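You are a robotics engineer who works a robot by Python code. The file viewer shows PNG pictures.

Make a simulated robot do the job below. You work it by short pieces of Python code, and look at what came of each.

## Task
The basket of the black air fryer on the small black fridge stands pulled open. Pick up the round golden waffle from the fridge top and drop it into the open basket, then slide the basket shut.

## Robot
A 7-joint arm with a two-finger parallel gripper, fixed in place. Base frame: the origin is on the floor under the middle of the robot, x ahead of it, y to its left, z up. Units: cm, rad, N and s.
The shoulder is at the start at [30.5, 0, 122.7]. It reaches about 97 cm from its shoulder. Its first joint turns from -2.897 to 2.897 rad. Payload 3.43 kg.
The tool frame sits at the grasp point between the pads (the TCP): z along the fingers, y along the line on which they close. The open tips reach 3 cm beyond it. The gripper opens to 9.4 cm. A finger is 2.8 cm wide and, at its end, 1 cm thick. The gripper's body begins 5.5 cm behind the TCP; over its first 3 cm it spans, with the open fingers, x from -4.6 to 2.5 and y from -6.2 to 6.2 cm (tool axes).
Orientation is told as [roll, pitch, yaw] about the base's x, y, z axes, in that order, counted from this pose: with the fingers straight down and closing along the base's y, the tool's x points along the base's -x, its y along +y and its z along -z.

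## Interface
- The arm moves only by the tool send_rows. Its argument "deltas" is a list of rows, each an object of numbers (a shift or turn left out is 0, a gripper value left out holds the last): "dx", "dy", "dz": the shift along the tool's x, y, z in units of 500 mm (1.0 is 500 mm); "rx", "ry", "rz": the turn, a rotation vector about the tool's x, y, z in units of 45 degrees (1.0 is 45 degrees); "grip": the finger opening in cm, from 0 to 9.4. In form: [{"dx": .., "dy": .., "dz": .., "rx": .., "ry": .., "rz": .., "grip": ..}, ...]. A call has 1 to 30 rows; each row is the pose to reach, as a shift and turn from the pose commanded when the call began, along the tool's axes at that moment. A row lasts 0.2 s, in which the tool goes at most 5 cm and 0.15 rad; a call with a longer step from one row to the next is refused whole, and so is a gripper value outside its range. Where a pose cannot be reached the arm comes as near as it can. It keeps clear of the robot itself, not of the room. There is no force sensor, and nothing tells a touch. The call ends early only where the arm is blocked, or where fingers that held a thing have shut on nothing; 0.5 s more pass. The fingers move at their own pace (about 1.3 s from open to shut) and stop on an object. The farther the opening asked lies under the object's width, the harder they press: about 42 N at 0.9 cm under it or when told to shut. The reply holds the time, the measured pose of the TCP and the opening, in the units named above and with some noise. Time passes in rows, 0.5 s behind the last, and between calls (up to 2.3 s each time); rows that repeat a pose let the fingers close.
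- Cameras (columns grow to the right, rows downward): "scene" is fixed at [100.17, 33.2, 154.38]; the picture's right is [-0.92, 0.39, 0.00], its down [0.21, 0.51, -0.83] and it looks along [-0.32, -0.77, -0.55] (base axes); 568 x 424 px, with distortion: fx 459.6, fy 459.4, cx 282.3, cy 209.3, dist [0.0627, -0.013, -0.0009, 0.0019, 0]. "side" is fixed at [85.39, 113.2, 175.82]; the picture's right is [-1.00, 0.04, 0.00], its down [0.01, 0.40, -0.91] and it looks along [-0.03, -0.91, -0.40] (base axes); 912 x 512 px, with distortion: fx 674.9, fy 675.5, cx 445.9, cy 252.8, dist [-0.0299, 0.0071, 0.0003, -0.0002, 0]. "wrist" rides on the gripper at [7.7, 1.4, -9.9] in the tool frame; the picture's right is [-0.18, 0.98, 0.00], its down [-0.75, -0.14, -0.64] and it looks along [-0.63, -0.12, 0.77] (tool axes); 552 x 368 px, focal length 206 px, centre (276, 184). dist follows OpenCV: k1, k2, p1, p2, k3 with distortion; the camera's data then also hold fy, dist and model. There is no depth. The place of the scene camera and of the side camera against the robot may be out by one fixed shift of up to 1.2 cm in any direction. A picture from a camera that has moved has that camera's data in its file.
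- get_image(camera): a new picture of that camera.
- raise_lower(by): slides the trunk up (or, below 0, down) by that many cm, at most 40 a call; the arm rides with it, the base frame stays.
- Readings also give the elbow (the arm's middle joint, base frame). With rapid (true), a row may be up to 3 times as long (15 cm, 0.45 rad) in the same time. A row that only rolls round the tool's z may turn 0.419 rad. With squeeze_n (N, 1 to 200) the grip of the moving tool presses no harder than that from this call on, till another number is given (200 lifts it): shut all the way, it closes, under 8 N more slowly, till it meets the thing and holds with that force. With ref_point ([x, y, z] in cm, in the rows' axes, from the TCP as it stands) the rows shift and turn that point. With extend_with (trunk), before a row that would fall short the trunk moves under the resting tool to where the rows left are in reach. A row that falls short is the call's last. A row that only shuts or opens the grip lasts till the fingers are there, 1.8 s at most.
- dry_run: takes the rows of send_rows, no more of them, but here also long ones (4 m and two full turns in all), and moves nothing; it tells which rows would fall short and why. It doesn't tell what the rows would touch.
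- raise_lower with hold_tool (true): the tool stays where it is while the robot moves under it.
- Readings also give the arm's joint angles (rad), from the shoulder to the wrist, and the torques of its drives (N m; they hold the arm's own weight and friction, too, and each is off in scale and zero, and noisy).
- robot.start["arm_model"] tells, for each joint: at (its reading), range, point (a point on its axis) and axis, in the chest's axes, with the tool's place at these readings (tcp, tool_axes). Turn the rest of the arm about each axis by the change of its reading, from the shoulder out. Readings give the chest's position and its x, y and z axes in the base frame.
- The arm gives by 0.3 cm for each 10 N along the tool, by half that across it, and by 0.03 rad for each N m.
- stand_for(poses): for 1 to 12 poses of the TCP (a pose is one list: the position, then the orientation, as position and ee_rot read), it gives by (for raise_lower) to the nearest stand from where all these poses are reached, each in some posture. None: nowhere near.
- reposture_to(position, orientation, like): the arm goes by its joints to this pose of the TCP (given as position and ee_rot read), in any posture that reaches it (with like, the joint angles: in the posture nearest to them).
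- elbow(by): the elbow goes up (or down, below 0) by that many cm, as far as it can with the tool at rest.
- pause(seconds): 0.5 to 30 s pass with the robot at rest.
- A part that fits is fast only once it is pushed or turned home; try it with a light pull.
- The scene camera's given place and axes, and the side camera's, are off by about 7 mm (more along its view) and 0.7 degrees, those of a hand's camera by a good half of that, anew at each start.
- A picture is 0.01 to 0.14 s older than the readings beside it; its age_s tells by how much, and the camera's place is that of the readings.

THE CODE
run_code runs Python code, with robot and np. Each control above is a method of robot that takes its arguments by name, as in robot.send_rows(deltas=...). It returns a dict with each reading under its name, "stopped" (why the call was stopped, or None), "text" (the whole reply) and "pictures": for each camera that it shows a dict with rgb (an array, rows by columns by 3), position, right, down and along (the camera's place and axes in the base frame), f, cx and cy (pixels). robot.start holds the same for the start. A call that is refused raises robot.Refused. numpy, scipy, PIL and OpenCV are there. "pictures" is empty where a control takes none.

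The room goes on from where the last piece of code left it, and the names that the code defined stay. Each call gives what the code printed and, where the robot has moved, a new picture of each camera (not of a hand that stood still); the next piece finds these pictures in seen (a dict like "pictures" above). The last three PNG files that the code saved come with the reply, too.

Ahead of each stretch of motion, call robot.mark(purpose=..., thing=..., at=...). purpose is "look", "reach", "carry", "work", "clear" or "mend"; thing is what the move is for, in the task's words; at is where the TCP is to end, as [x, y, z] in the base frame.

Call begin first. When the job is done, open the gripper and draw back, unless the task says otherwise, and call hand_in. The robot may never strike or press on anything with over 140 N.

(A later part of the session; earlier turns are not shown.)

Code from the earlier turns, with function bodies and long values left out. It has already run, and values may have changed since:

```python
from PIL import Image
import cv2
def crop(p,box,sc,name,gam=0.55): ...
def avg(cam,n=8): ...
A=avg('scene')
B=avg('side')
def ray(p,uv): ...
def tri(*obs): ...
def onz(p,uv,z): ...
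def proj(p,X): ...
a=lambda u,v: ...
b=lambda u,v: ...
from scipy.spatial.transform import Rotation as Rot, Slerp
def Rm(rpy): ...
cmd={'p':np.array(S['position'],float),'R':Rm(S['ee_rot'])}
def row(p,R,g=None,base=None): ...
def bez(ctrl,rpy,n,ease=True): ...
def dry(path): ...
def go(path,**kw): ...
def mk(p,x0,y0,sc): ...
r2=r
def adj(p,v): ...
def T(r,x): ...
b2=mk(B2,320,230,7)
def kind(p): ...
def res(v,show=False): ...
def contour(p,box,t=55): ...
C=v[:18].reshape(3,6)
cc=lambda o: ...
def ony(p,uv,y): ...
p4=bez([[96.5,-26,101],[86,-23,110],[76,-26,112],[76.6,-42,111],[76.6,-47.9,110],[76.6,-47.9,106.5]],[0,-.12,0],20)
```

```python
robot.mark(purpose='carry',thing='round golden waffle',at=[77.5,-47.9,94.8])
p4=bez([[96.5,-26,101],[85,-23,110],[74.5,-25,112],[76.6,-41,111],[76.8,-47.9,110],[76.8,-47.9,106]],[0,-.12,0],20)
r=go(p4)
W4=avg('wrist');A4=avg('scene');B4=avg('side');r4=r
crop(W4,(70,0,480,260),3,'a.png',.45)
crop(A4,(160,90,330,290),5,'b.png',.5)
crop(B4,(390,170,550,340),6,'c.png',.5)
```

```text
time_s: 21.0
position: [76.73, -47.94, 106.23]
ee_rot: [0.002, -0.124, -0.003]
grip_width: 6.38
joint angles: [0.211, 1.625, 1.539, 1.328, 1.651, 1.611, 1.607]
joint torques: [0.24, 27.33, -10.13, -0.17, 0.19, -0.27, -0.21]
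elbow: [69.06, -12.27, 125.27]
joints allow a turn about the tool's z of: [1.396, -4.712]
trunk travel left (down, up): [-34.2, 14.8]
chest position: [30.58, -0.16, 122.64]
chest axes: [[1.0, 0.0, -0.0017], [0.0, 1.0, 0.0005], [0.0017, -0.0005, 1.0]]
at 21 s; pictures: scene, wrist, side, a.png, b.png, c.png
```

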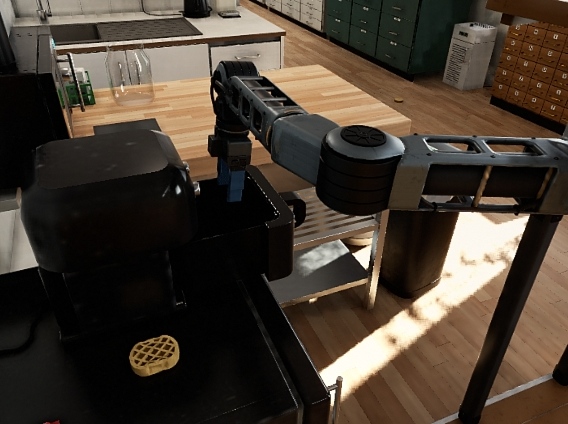

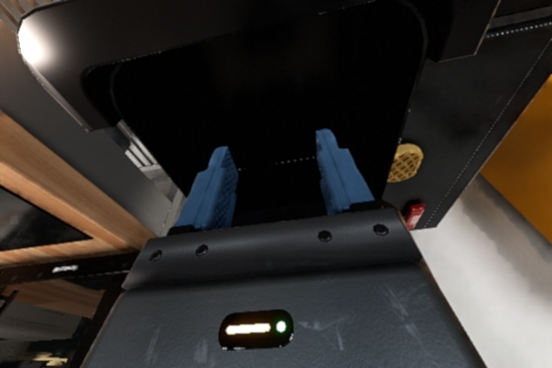

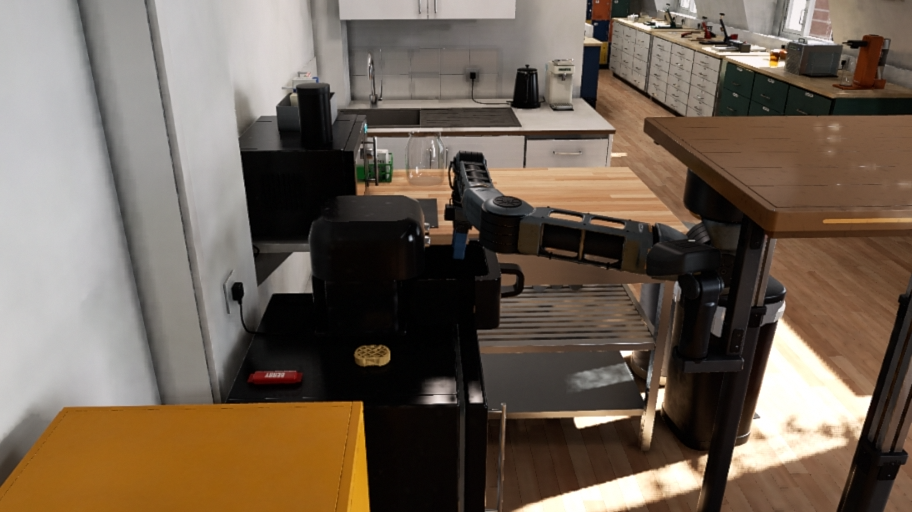

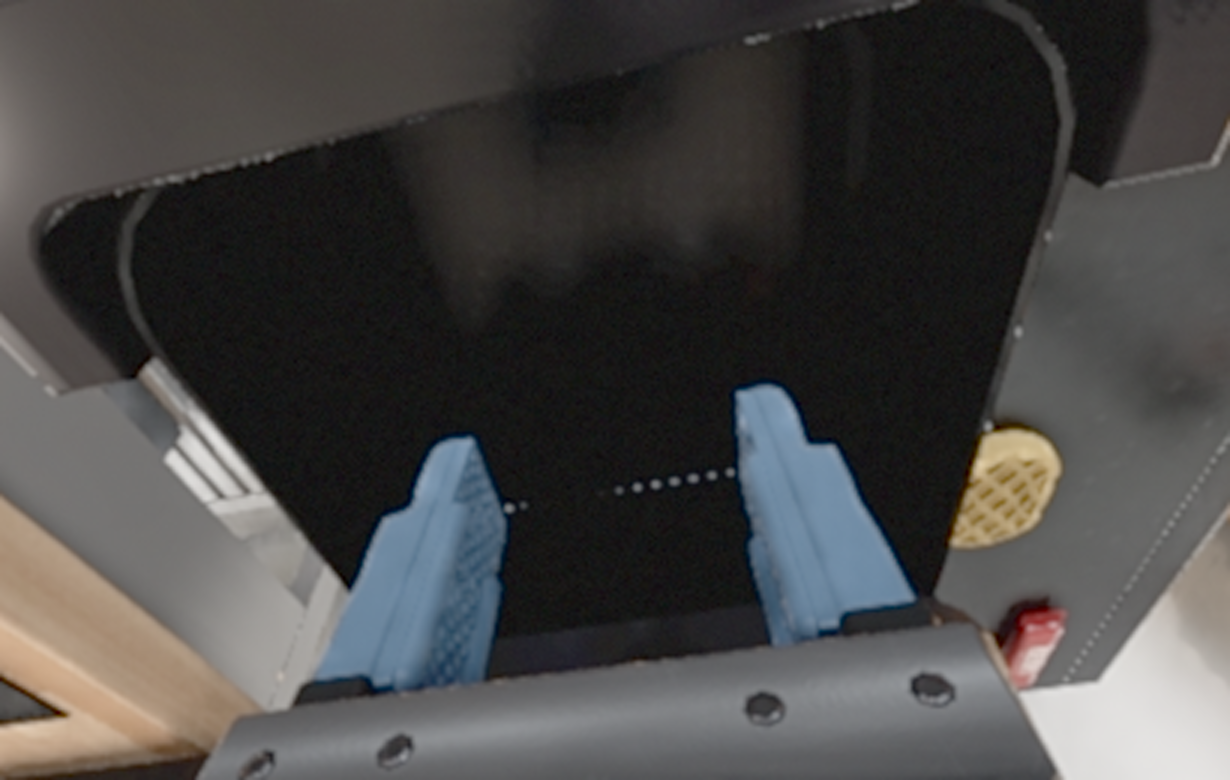

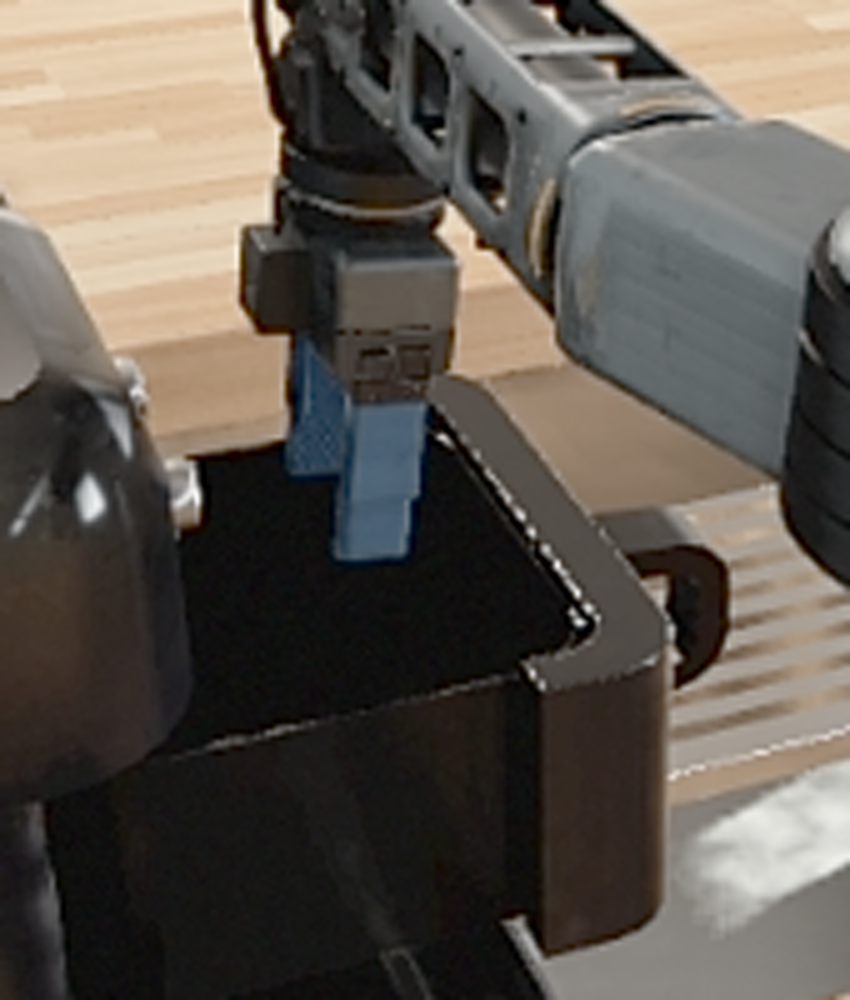

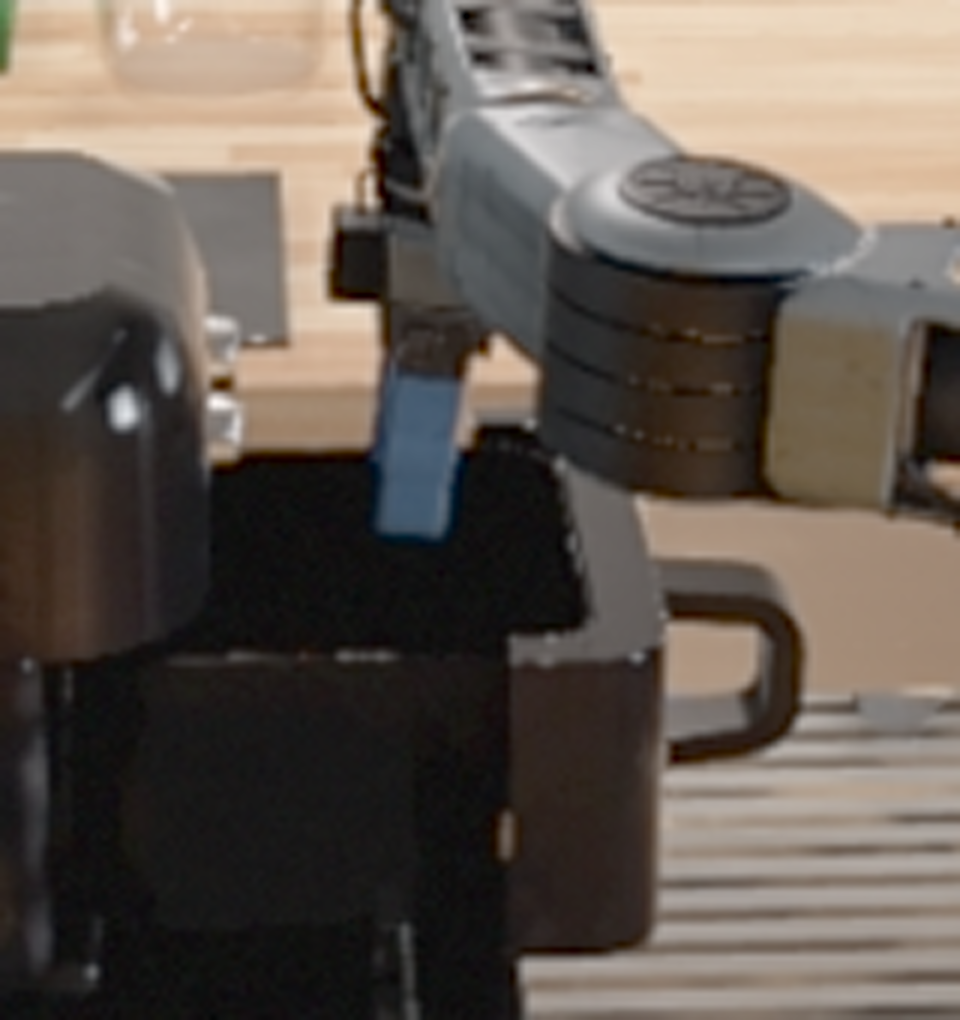

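```python
A5=avg('scene');B5=avg('side');W5=avg('wrist')
def cr(p,box,sc,gam=.7):
    a=p['rgb'][box[1]:box[3],box[0]:box[2]].astype(float)/255
    return cv2.resize((a**gam*255).astype(np.uint8),None,fx=sc,fy=sc,interpolation=cv2.INTER_CUBIC)
Image.fromarray(np.hstack([cr(p,(120,325,190,385),8) for p in(A,A4,A5)])).save('a.png')
Image.fromarray(np.hstack([cr(p,(348,338,398,373),11) for p in(B,B4,B5)])).save('b.png')
def top(p,z,c=(98.5,-26.3),h=6,n=480):
    q=adj(p,C[kind(p)]);g=np.linspace(-h,h,n);X,Y=np.meshgrid(c[0]+g,c[1]-g)
    uv=proj(q,np.stack([X.ravel(),Y.ravel(),np.full(n*n,z)],1)).reshape(n,n,2).astype(np.float32)
    im=cv2.remap(((p['rgb']/255)**.7*255).astype(np.uint8),uv[...,0],uv[...,1],cv2.INTER_CUBIC)
    for k in range(-h,h+1):
        t=int((k+h)/(2*h)*(n-1));col=(0,255,0) if k==0 else (0,90,160)
        im[t,::3]=col;im[::3,t]=col
    return im
Image.fromarray(np.hstack([top(A,86.93),top(A5,86.93),top(W5,86.93)])).save('c.png')
```

```text
at 21 s; pictures: a.png, b.png, c.png
```

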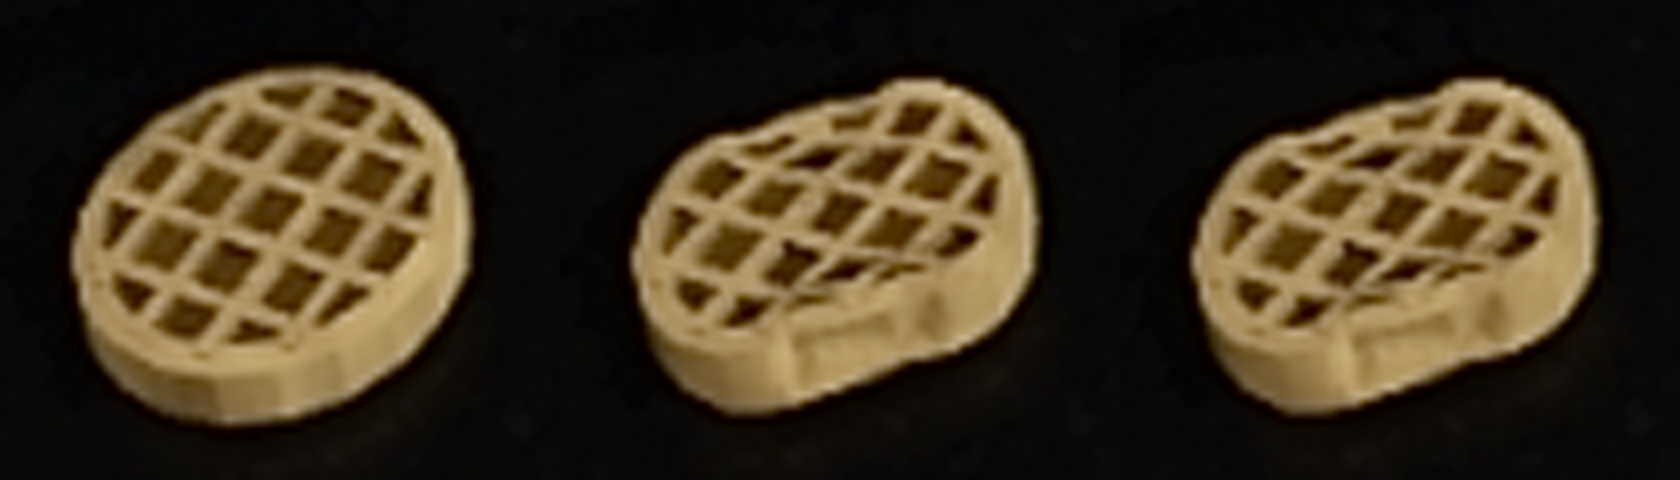

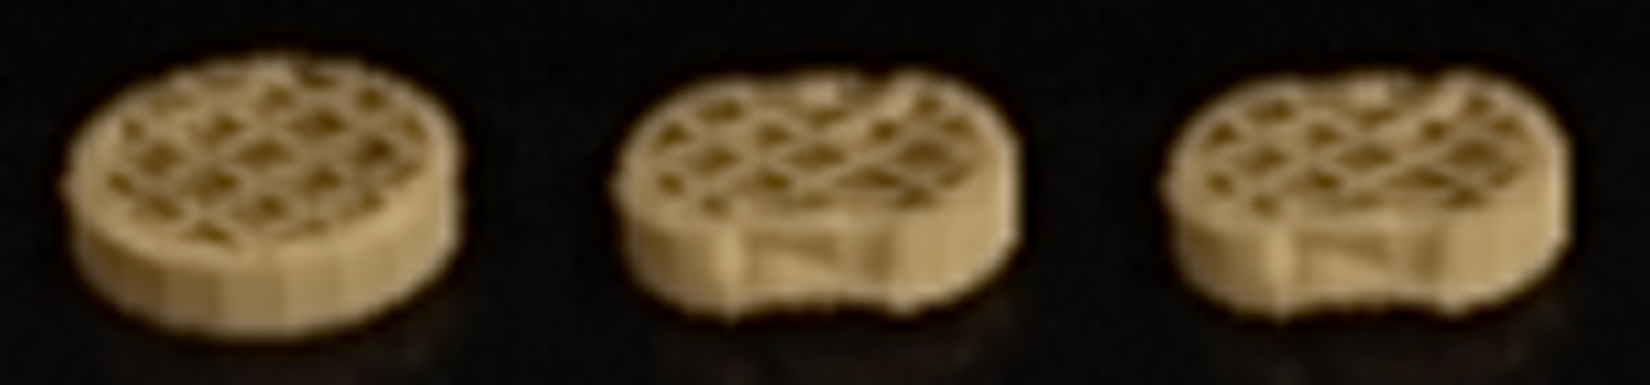

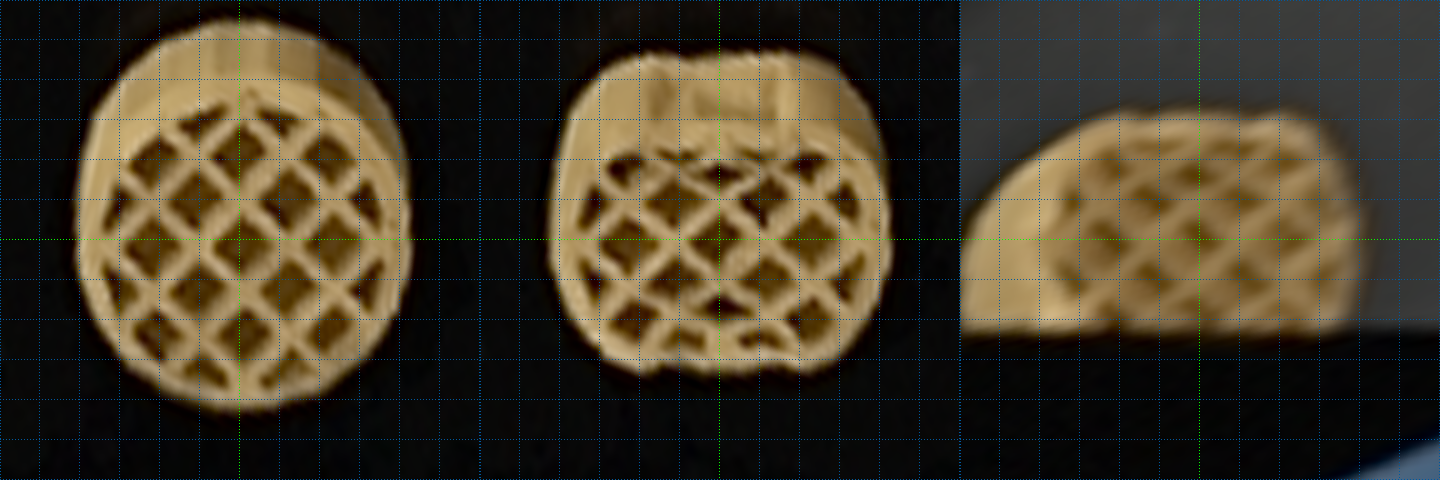

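```python
robot.mark(purpose='mend',thing='round golden waffle',at=[98.0,-26.35,88.55])
p5=bez([[76.5,-42,110],[74.5,-26,111],[85,-23,110],[95.5,-26.3,104],[96.9,-26.35,94],[98.0,-26.35,88.55]],[0,-.22,0],20)
print(np.array([q[0].round(1) for q in p5]))
assert all(q[0][2]>106 for q in p5 if q[0][1]<-28) and all(q[0][0]<82.5 for q in p5 if q[0][1]<-29)
r=go([(p,R,8.6) for p,R in p5])
crop(avg('wrist',3),(170,60,410,240),5,'a.png',.7)
crop(avg('side',4),(335,300,420,390),11,'c.png',.5)
```

```text
[[ 76.7 -47.  106.5]
 [ 76.7 -45.6 107.2]
 [ 76.6 -43.8 107.8]
 [ 76.6 -41.7 108.4]
 [ 76.9 -39.3 108.9]
 [ 77.4 -36.6 109.2]
 [ 78.3 -33.8 109.3]
 [ 79.9 -31.2 109.1]
 [ 82.  -29.  108.5]
 [ 84.6 -27.4 107.4]
 [ 87.2 -26.4 105.8]
 [ 89.7 -26.  103.9]
 [ 91.9 -25.9 101.8]
 [ 93.7 -25.9  99.6]
 [ 95.2 -26.   97.2]
 [ 96.2 -26.2  95. ]
 [ 97.  -26.3  92.9]
 [ 97.5 -26.3  91.1]
 [ 97.8 -26.3  89.6]
 [ 98.  -26.4  88.6]]
time_s: 26.0
position: [97.79, -26.34, 88.82]
ee_rot: [0.002, -0.219, -0.002]
grip_width: 8.57
joint angles: [-0.113, 1.401, 1.67, 1.073, 1.866, 1.283, 2.122]
joint torques: [0.77, 29.03, -8.69, 0.86, 0.37, -0.28, -0.31]
elbow: [70.33, 0.64, 115.67]
joints allow a turn about the tool's z of: [0.873, -5.411]
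trunk travel left (down, up): [-34.2, 14.8]
chest position: [30.66, 0.01, 122.56]
chest axes: [[1.0, 0.0, -0.0018], [0.0, 1.0, 0.0001], [0.0018, -0.0001, 1.0]]
at 26 s; pictures: scene, wrist, side, a.png, c.png
```

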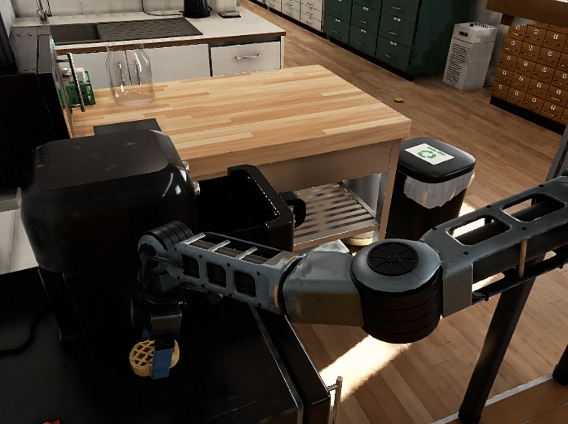

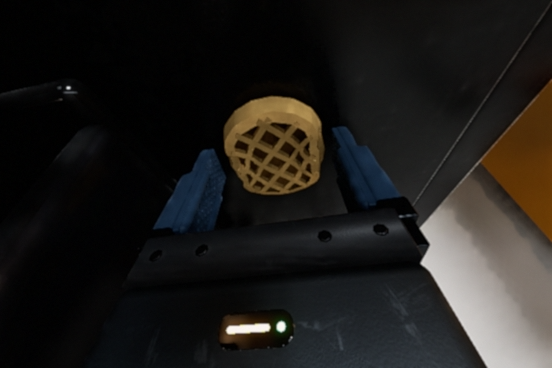

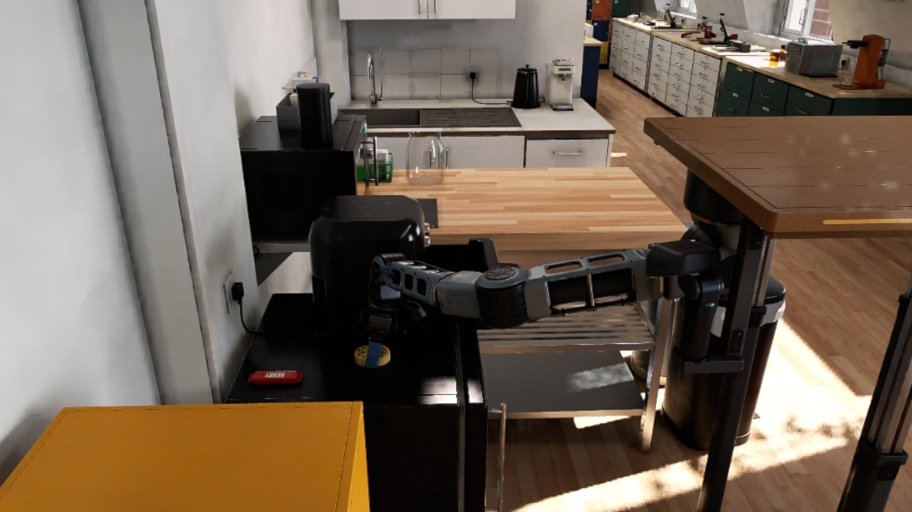

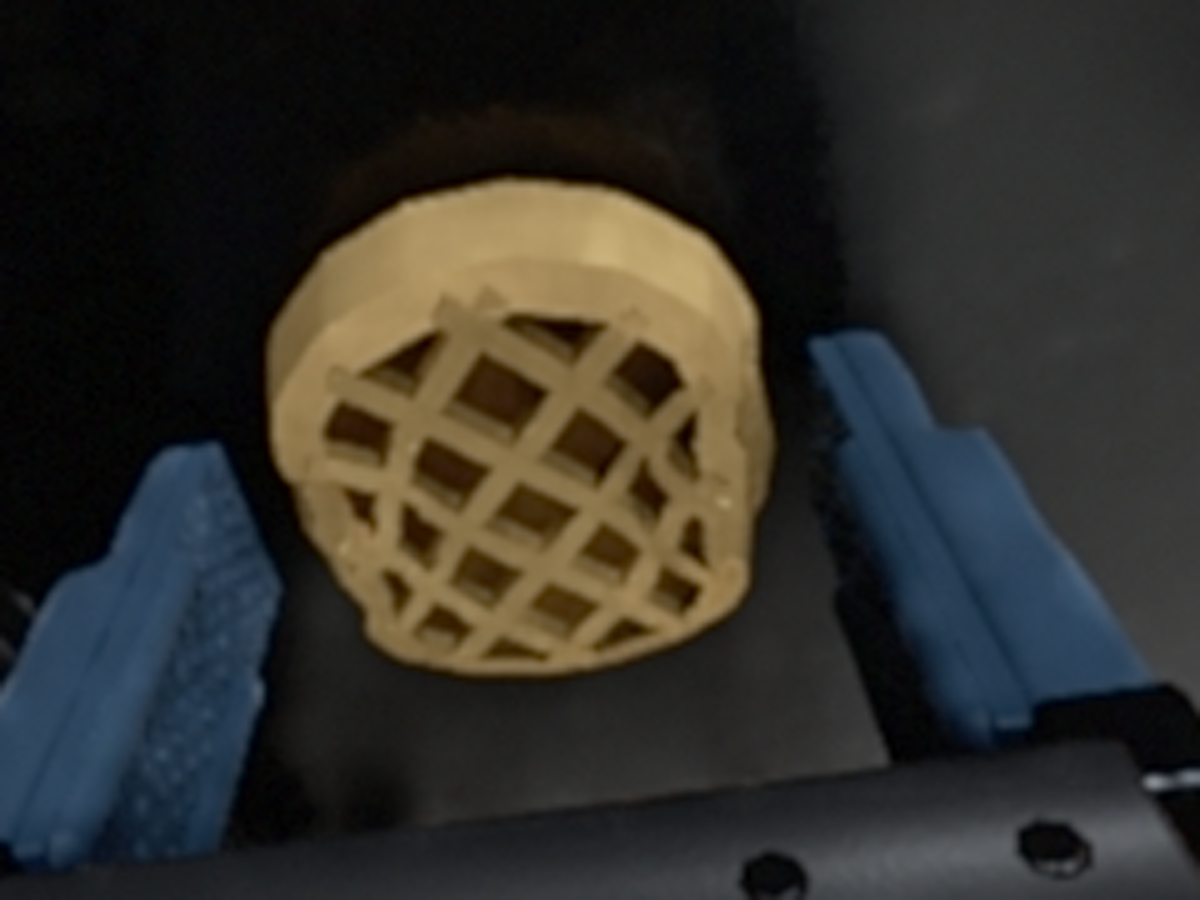

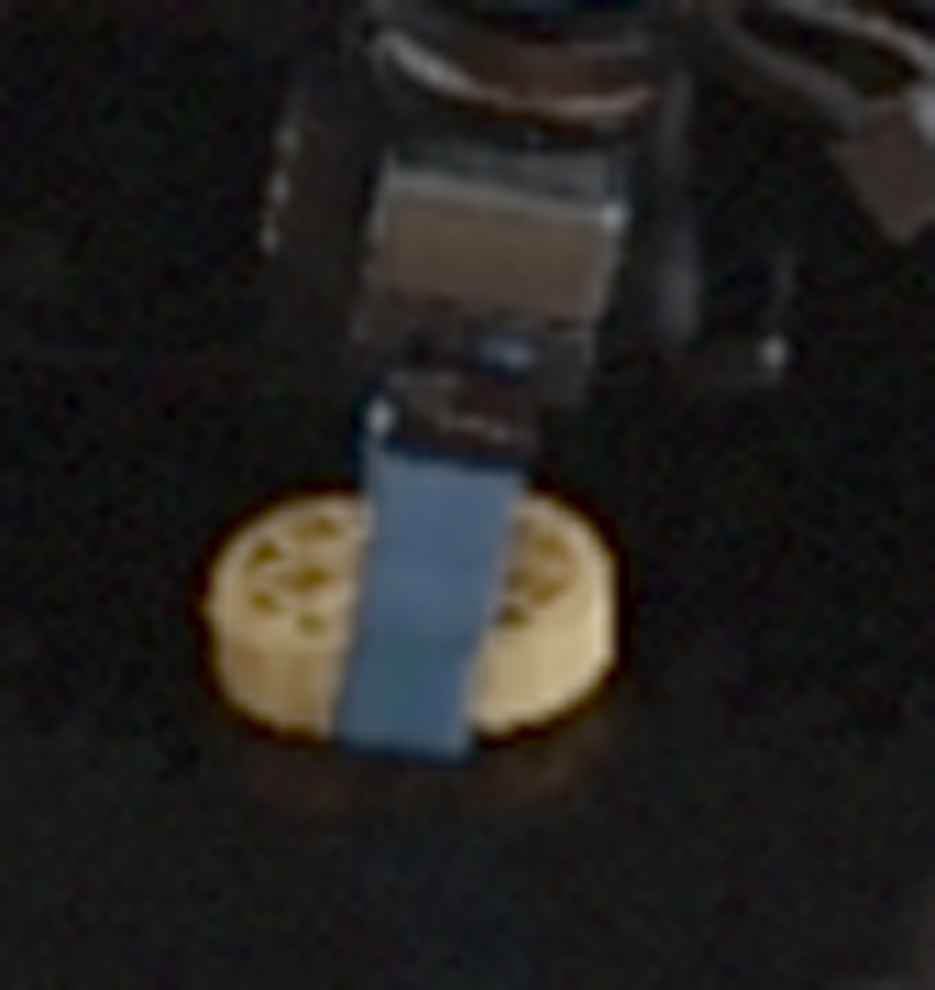

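```python
r=go([(cmd['p'],cmd['R'],5.2)])
robot.mark(purpose='carry',thing='round golden waffle',at=[77.5,-47.9,94.8])
r=go(bez([[97.8,-26.3,92],[96.2,-25.9,95.5]],[0,-.2,0],6))
crop(avg('wrist',3),(170,60,410,240),5,'a.png',.7)
crop(avg('side',4),(335,285,420,375),11,'c.png',.5)
```

```text
time_s: 29.2
position: [97.95, -26.35, 88.91]
ee_rot: [0.0, -0.217, -0.001]
grip_width: 5.25
joint angles: [-0.11, 1.401, 1.669, 1.068, 1.862, 1.285, 2.124]
joint torques: [0.98, 27.42, -8.19, 0.4, 0.25, -0.39, -0.29]
elbow: [70.43, 0.41, 115.68]
joints allow a turn about the tool's z of: [0.873, -5.411]
trunk travel left (down, up): [-34.2, 14.8]
chest position: [30.65, 0.01, 122.56]
chest axes: [[1.0, 0.0, -0.0017], [0.0, 1.0, 0.0001], [0.0017, -0.0001, 1.0]]
time_s: 30.9
position: [96.21, -25.9, 95.77]
ee_rot: [-0.002, -0.198, 0.001]
grip_width: 5.2
joint angles: [-0.173, 1.494, 1.634, 1.216, 1.798, 1.388, 2.068]
joint torques: [0.28, 27.96, -10.16, -0.29, 0.29, -0.3, -0.23]
elbow: [70.76, 3.09, 119.47]
joints allow a turn about the tool's z of: [0.873, -5.411]
trunk travel left (down, up): [-34.2, 14.8]
chest position: [30.66, 0.01, 122.56]
chest axes: [[1.0, 0.0, -0.0018], [0.0, 1.0, 0.0], [0.0018, 0.0, 1.0]]
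at 31 s; pictures: scene, wrist, side, a.png, c.png
```

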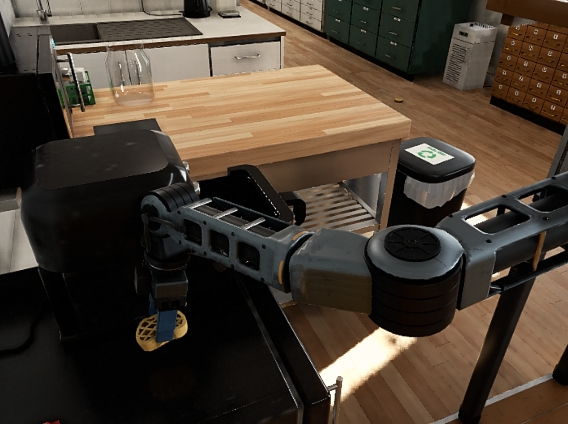

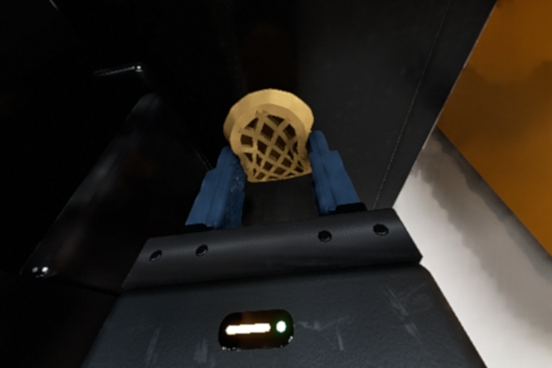

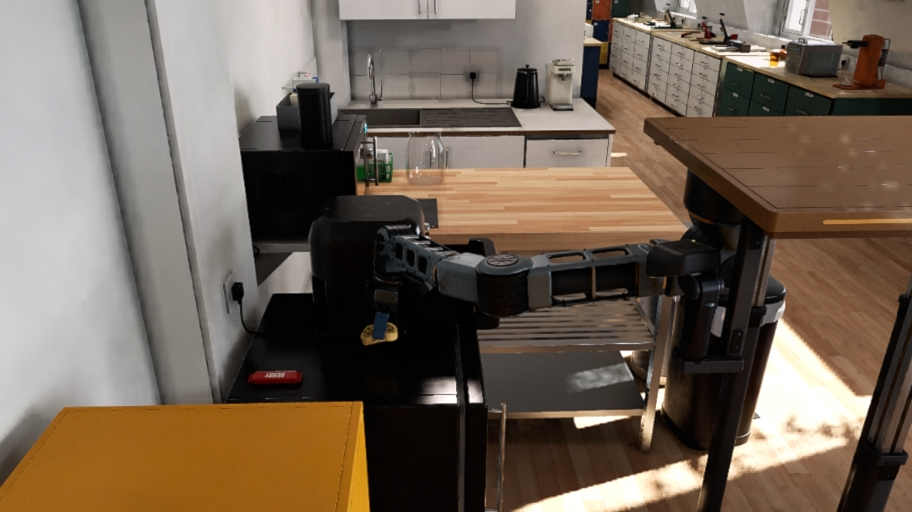

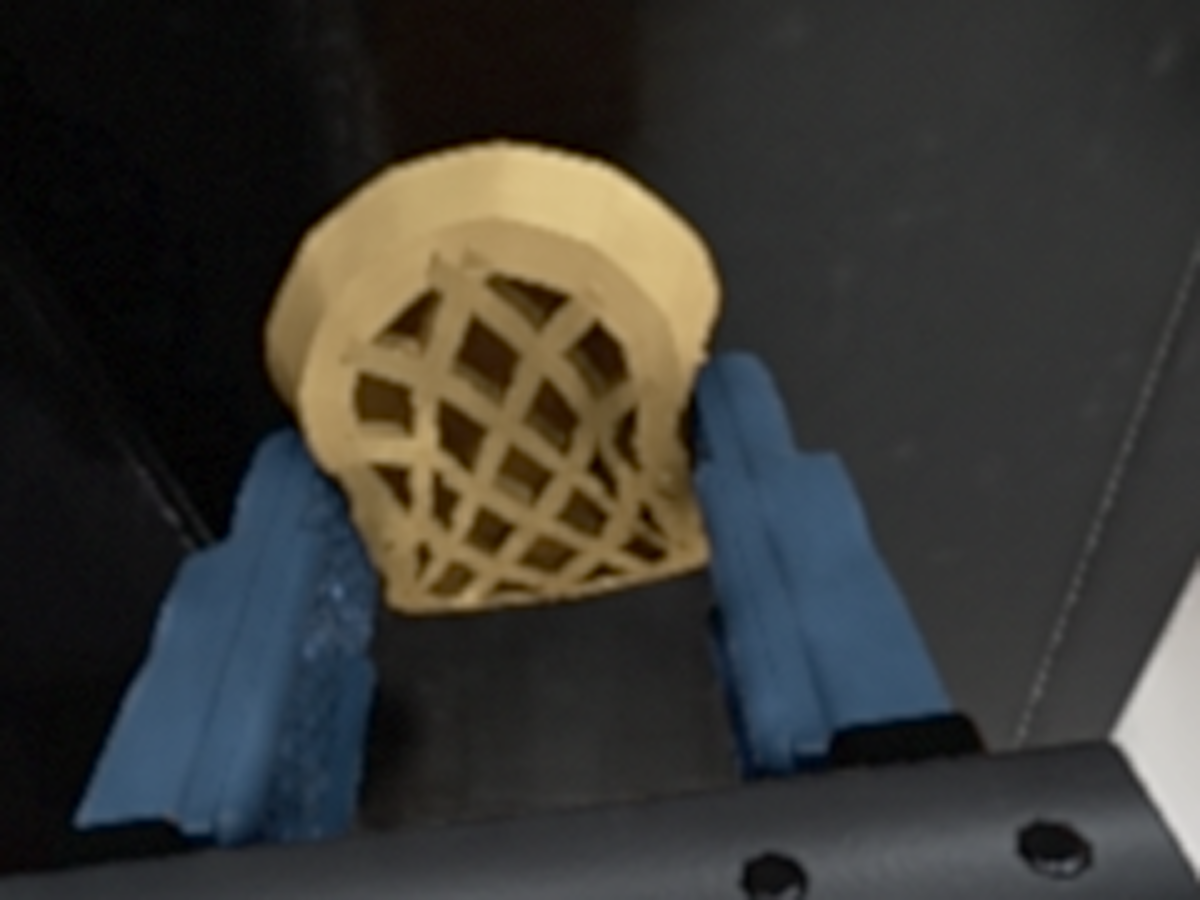

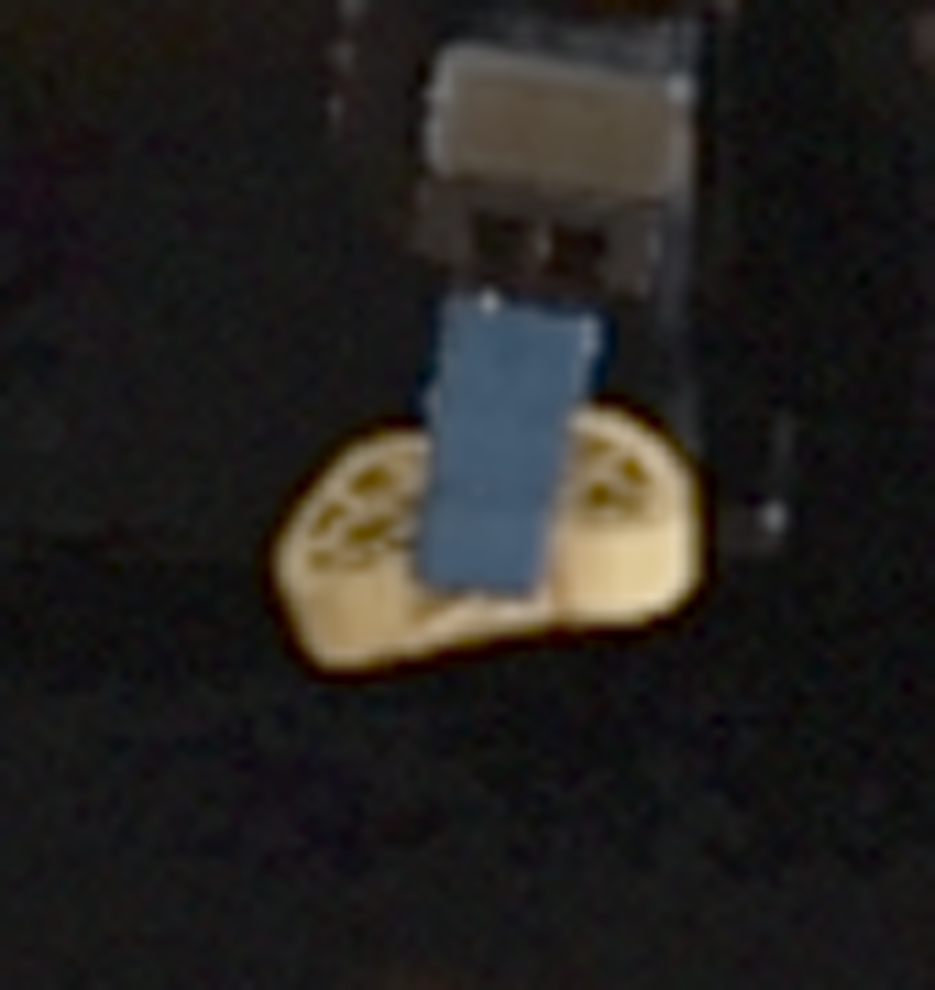

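```python
from scipy.interpolate import CubicSpline
def spl(way,rpy,n,rot_end=1.0):
    P=np.array([cmd['p']]+[np.array(c,float) for c in way]);u=np.r_[0,np.cumsum(np.linalg.norm(np.diff(P,axis=0),axis=1))]
    Cc=CubicSpline(u,P,bc_type='natural')(np.linspace(0,u[-1],500));L=np.r_[0,np.cumsum(np.linalg.norm(np.diff(Cc,axis=0),axis=1))]
    sl=Slerp([0,1],Rot.from_matrix([cmd['R'],Rm(rpy)]));out=[]
    for k in range(1,n+1):
        t=k/n;s=min(1,.35*t+.65*(3*t*t-2*t**3))
        out.append((np.array([np.interp(s*L[-1],L,Cc[:,j]) for j in range(3)]),sl(min(1,s/rot_end)).as_matrix()))
    return out
p6=spl([[91.5,-25.5,102.5],[83,-28,109],[78,-35.5,110.5],[76.8,-43.5,109],[76.8,-47.4,103.5],[77.5,-47.9,94.5]],[0,-.12,0],26)
print(np.array([q[0].round(1) for q in p6]))
assert all(q[0][2]>108 for q in p6 if -42<q[0][1]<-29) and all(q[0][0]<82.5 for q in p6 if q[0][1]<-29) and min(q[0][0] for q in p6)>76.3
r=go(p6)
crop(avg('wrist',3),(120,20,440,250),4,'a.png',.5)
crop(avg('scene',3),(160,120,330,290),5,'b.png',.5)
```

```text
[[ 95.8 -25.8  96.2]
 [ 95.2 -25.7  97.2]
 [ 94.5 -25.7  98.4]
 [ 93.6 -25.6  99.8]
 [ 92.5 -25.5 101.3]
 [ 91.1 -25.5 102.9]
 [ 89.6 -25.6 104.5]
 [ 87.8 -25.9 106. ]
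 [ 85.8 -26.5 107.4]
 [ 83.8 -27.5 108.6]
 [ 81.9 -29.  109.5]
 [ 80.2 -31.  110.1]
 [ 78.8 -33.3 110.4]
 [ 77.9 -35.9 110.5]
 [ 77.3 -38.5 110.5]
 [ 77.  -41.1 110. ]
 [ 76.8 -43.4 109. ]
 [ 76.7 -45.3 107.4]
 [ 76.7 -46.6 105.4]
 [ 76.8 -47.4 103.4]
 [ 76.9 -47.9 101.4]
 [ 77.  -48.1  99.6]
 [ 77.2 -48.1  97.9]
 [ 77.3 -48.   96.5]
 [ 77.4 -48.   95.4]
 [ 77.5 -47.9  94.5]]
time_s: 36.5
position: [77.41, -47.99, 94.84]
ee_rot: [-0.002, -0.121, 0.001]
grip_width: 5.18
joint angles: [0.22, 1.47, 1.635, 1.285, 1.775, 1.47, 1.618]
joint torques: [1.26, 26.9, -9.83, 0.15, 0.35, -0.38, -0.26]
elbow: [68.86, -12.49, 118.8]
joints allow a turn about the tool's z of: [1.396, -5.061]
trunk travel left (down, up): [-34.2, 14.8]
chest position: [30.69, -0.05, 123.1]
chest axes: [[1.0, 0.0, -0.0017], [0.0, 1.0, 0.0005], [0.0017, -0.0005, 1.0]]
at 37 s; pictures: scene, wrist, side, a.png, b.png
```

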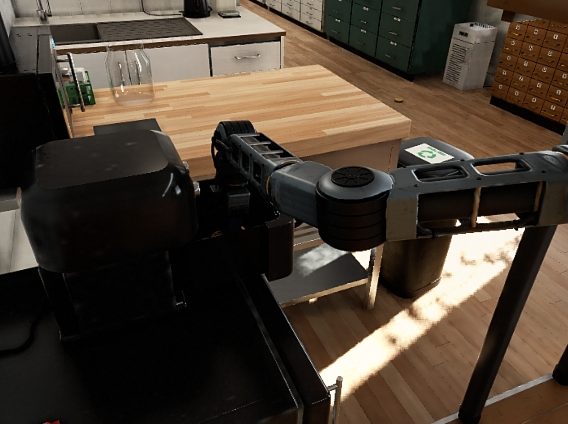

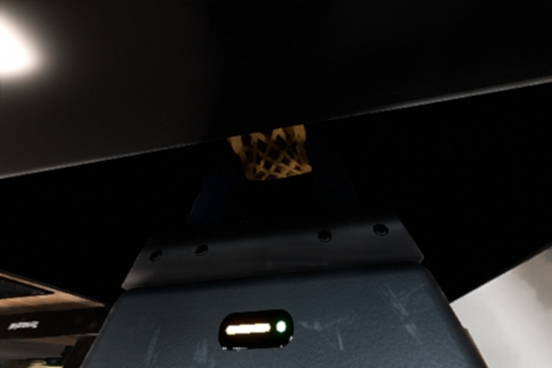

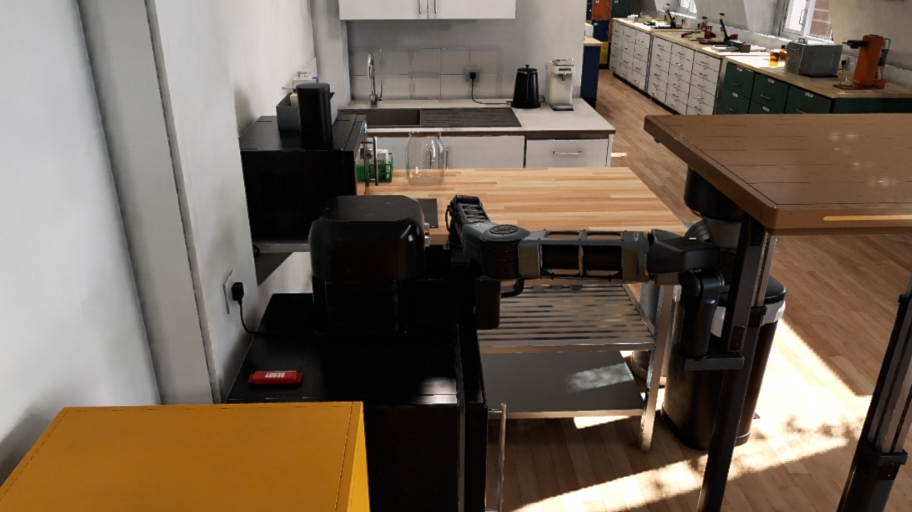

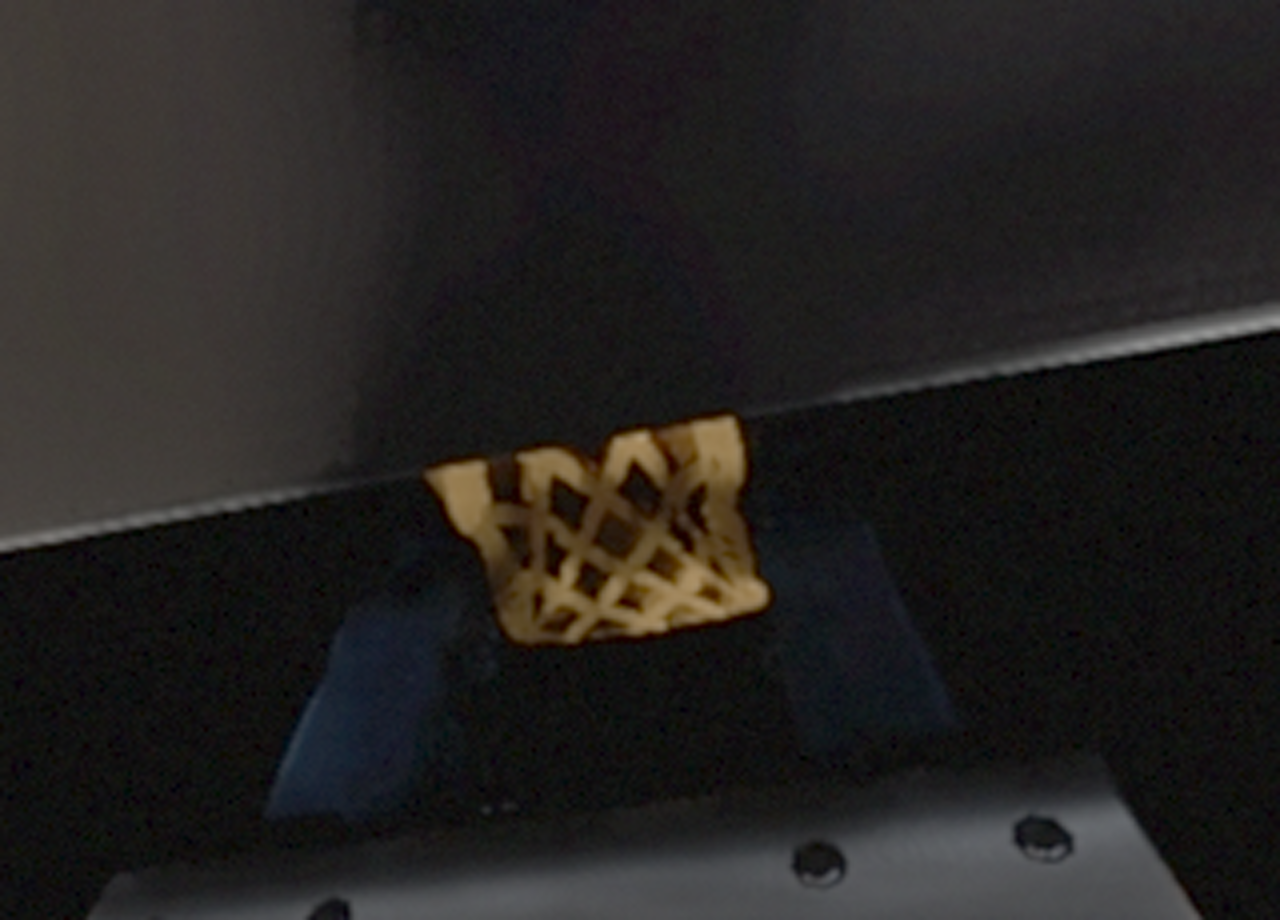

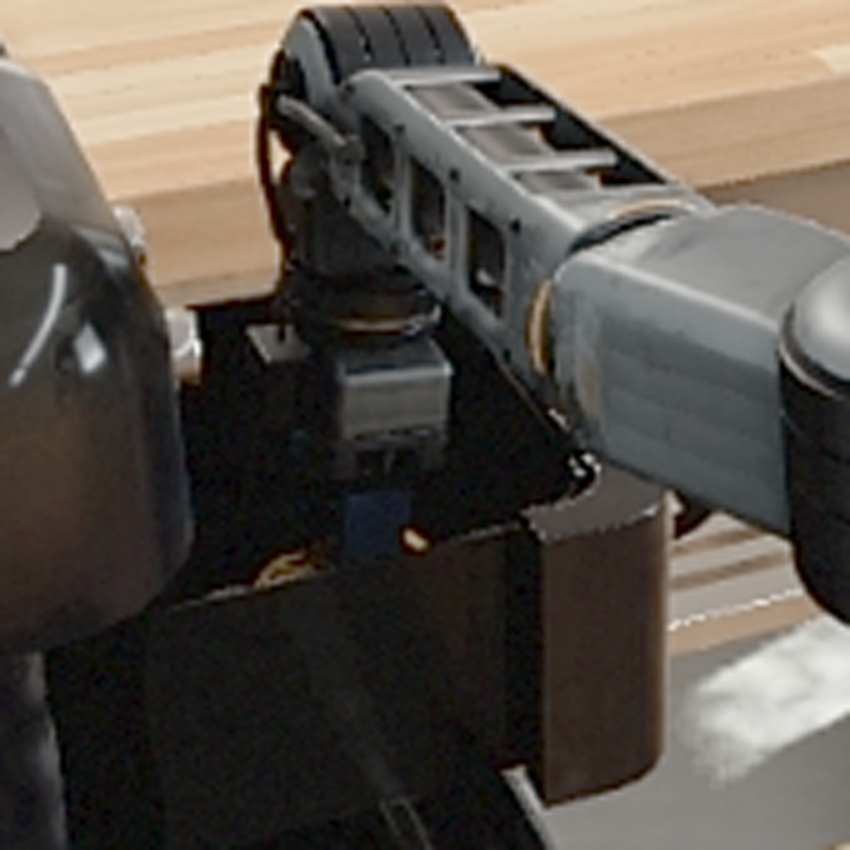

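```python
robot.mark(purpose='clear',thing='round golden waffle',at=[75,-47.9,107])
r=go([(cmd['p'],cmd['R'],8.8)])
r=go(bez([[77,-47.9,103.5],[75,-47.9,107]],[0,-.16,0],7))
W6=avg('wrist',4)
crop(W6,(70,0,480,260),3,'a.png',.5)
p7=spl([[68,-47.9,108.5],[59,-47.9,106],[54,-47.9,100.5],[54.3,-47.9,95.5]],[0,-.8,0],14,.9)
print(np.array([np.r_[q[0],(q[0]+q[1]@[-1.4,0,3])[[0,2]],(q[0]+q[1]@[1.4,0,3])[[0,2]],(q[0]+q[1]@[8.5,0,-9.8])[[0,2]]].round(1) for q in p7]))
dry(p7+[(np.array([x,-47.9,95.5]),Rm([0,-.8,0])) for x in(58,62,66,70,73,76)])
```

```text
time_s: 37.5
position: [77.4, -48.03, 94.84]
ee_rot: [-0.002, -0.121, 0.0]
grip_width: 8.78
joint angles: [0.222, 1.47, 1.634, 1.283, 1.775, 1.471, 1.62]
joint torques: [0.64, 27.45, -9.79, 0.41, 0.23, -0.31, -0.26]
elbow: [68.58, -12.88, 119.17]
joints allow a turn about the tool's z of: [1.396, -5.061]
trunk travel left (down, up): [-34.7, 14.3]
chest position: [30.68, -0.04, 123.1]
chest axes: [[1.0, 0.0, -0.0016], [0.0, 1.0, 0.0005], [0.0016, -0.0005, 1.0]]
time_s: 39.4
position: [74.92, -47.93, 107.17]
ee_rot: [-0.002, -0.162, 0.001]
grip_width: 8.78
joint angles: [0.204, 1.641, 1.546, 1.408, 1.669, 1.611, 1.534]
joint torques: [0.4, 26.43, -10.36, -1.18, 0.22, -0.17, -0.21]
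elbow: [68.97, -12.11, 126.18]
joints allow a turn about the tool's z of: [1.396, -4.538]
trunk travel left (down, up): [-34.7, 14.3]
chest position: [30.68, -0.04, 123.1]
chest axes: [[1.0, 0.0, -0.0016], [0.0, 1.0, 0.0005], [0.0016, -0.0005, 1.0]]
[[ 74.  -47.9 107.3  76.  104.6  73.2 104.1  63.9 115.4]
 [ 72.6 -47.9 107.7  74.6 105.1  71.9 104.5  62.1 115.4]
 [ 70.7 -47.9 108.2  72.8 105.6  70.1 104.9  59.9 115.4]
 [ 68.5 -47.9 108.5  70.7 106.1  68.1 105.2  57.3 115.1]
 [ 66.  -47.9 108.4  68.4 106.2  65.8 105.1  54.4 114.3]
 [ 63.3 -47.9 107.9  65.9 105.8  63.4 104.6  51.4 113.1]
 [ 60.8 -47.9 106.9  63.5 105.   61.  103.6  48.5 111.3]
 [ 58.3 -47.9 105.6  61.2 103.9  58.8 102.3  45.9 109.1]
 [ 56.2 -47.9 104.   59.2 102.4  56.9 100.7  43.5 106.7]
 [ 54.6 -47.9 102.   57.7 100.7  55.5  98.8  41.8 103.9]
 [ 53.9 -47.9  99.9  57.   98.7  55.   96.8  41.  101.1]
 [ 53.9 -47.9  98.   57.   96.9  55.1  94.9  40.9  98.7]
 [ 54.1 -47.9  96.5  57.2  95.4  55.3  93.4  41.2  97.2]
 [ 54.3 -47.9  95.5  57.4  94.4  55.5  92.4  41.3  96.2]]
every row is in reach
at 39 s; pictures: scene, wrist, side, a.png
```

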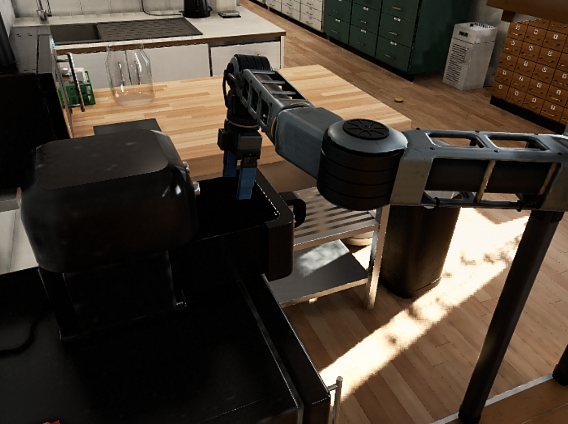

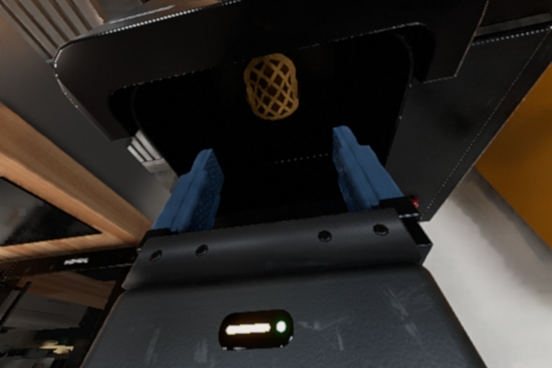

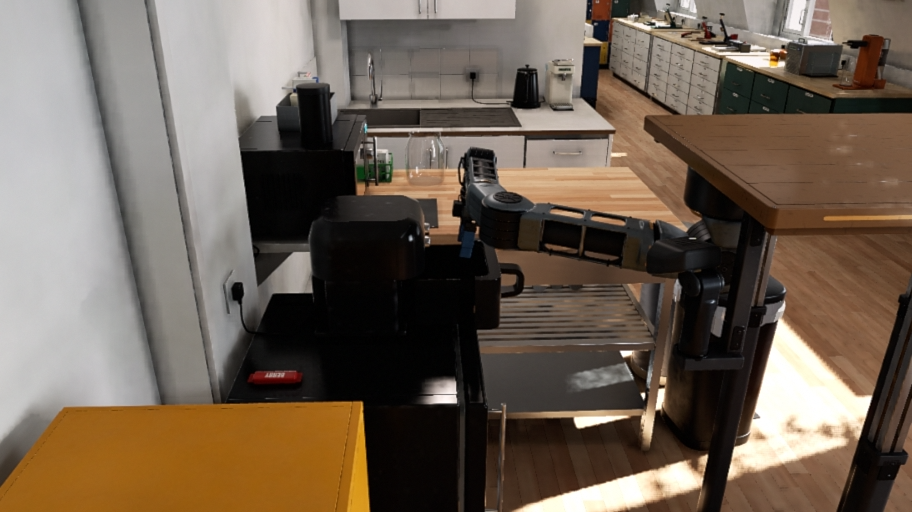

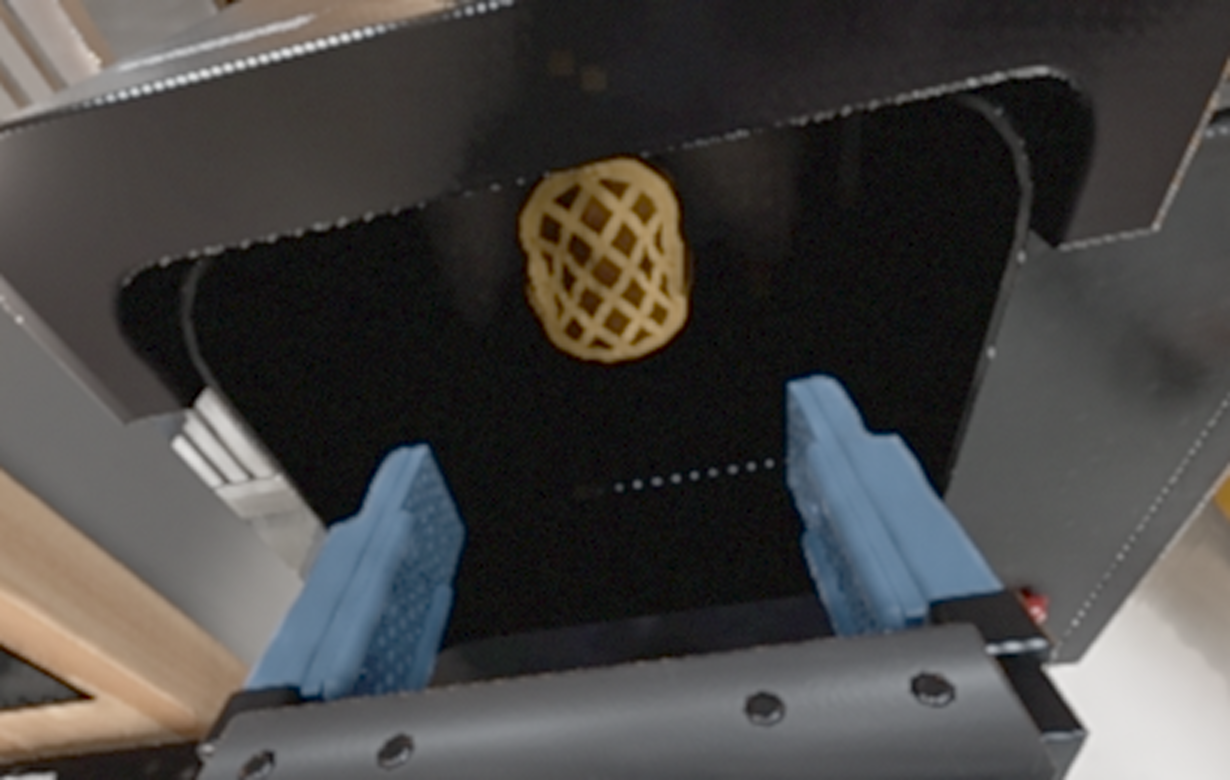

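```python
robot.mark(purpose='reach',thing='basket of the air fryer',at=[54.3,-48,95.5])
p7=spl([[68,-47.9,108.5],[59,-48,106],[54,-48,100.5],[54.3,-48,95.5]],[0,-.8,0],14,.9)
r=go([(p,R,0) for p,R in p7]);r7=r
W7=avg('wrist',4);A7=avg('scene',4);B7=avg('side',4)
crop(W7,(120,20,440,250),4,'a.png',.5)
crop(A7,(200,130,400,300),5,'b.png',.5)
crop(B7,(430,210,610,350),6,'c.png',.5)
```

```text
time_s: 42.8
position: [54.07, -48.06, 95.6]
ee_rot: [-0.003, -0.802, 0.002]
grip_width: 3.99
joint angles: [0.618, 1.74, 2.075, 1.906, 2.033, 1.709, 0.564]
joint torques: [0.59, 23.18, -8.76, -1.41, 0.59, 0.45, -0.23]
elbow: [60.97, -25.97, 128.01]
joints allow a turn about the tool's z of: [2.443, -3.665]
trunk travel left (down, up): [-34.7, 14.3]
chest position: [30.65, -0.07, 123.11]
chest axes: [[1.0, -0.0001, -0.0014], [0.0001, 1.0, 0.0007], [0.0014, -0.0007, 1.0]]
at 43 s; pictures: scene, wrist, side, a.png, b.png, c.png
```

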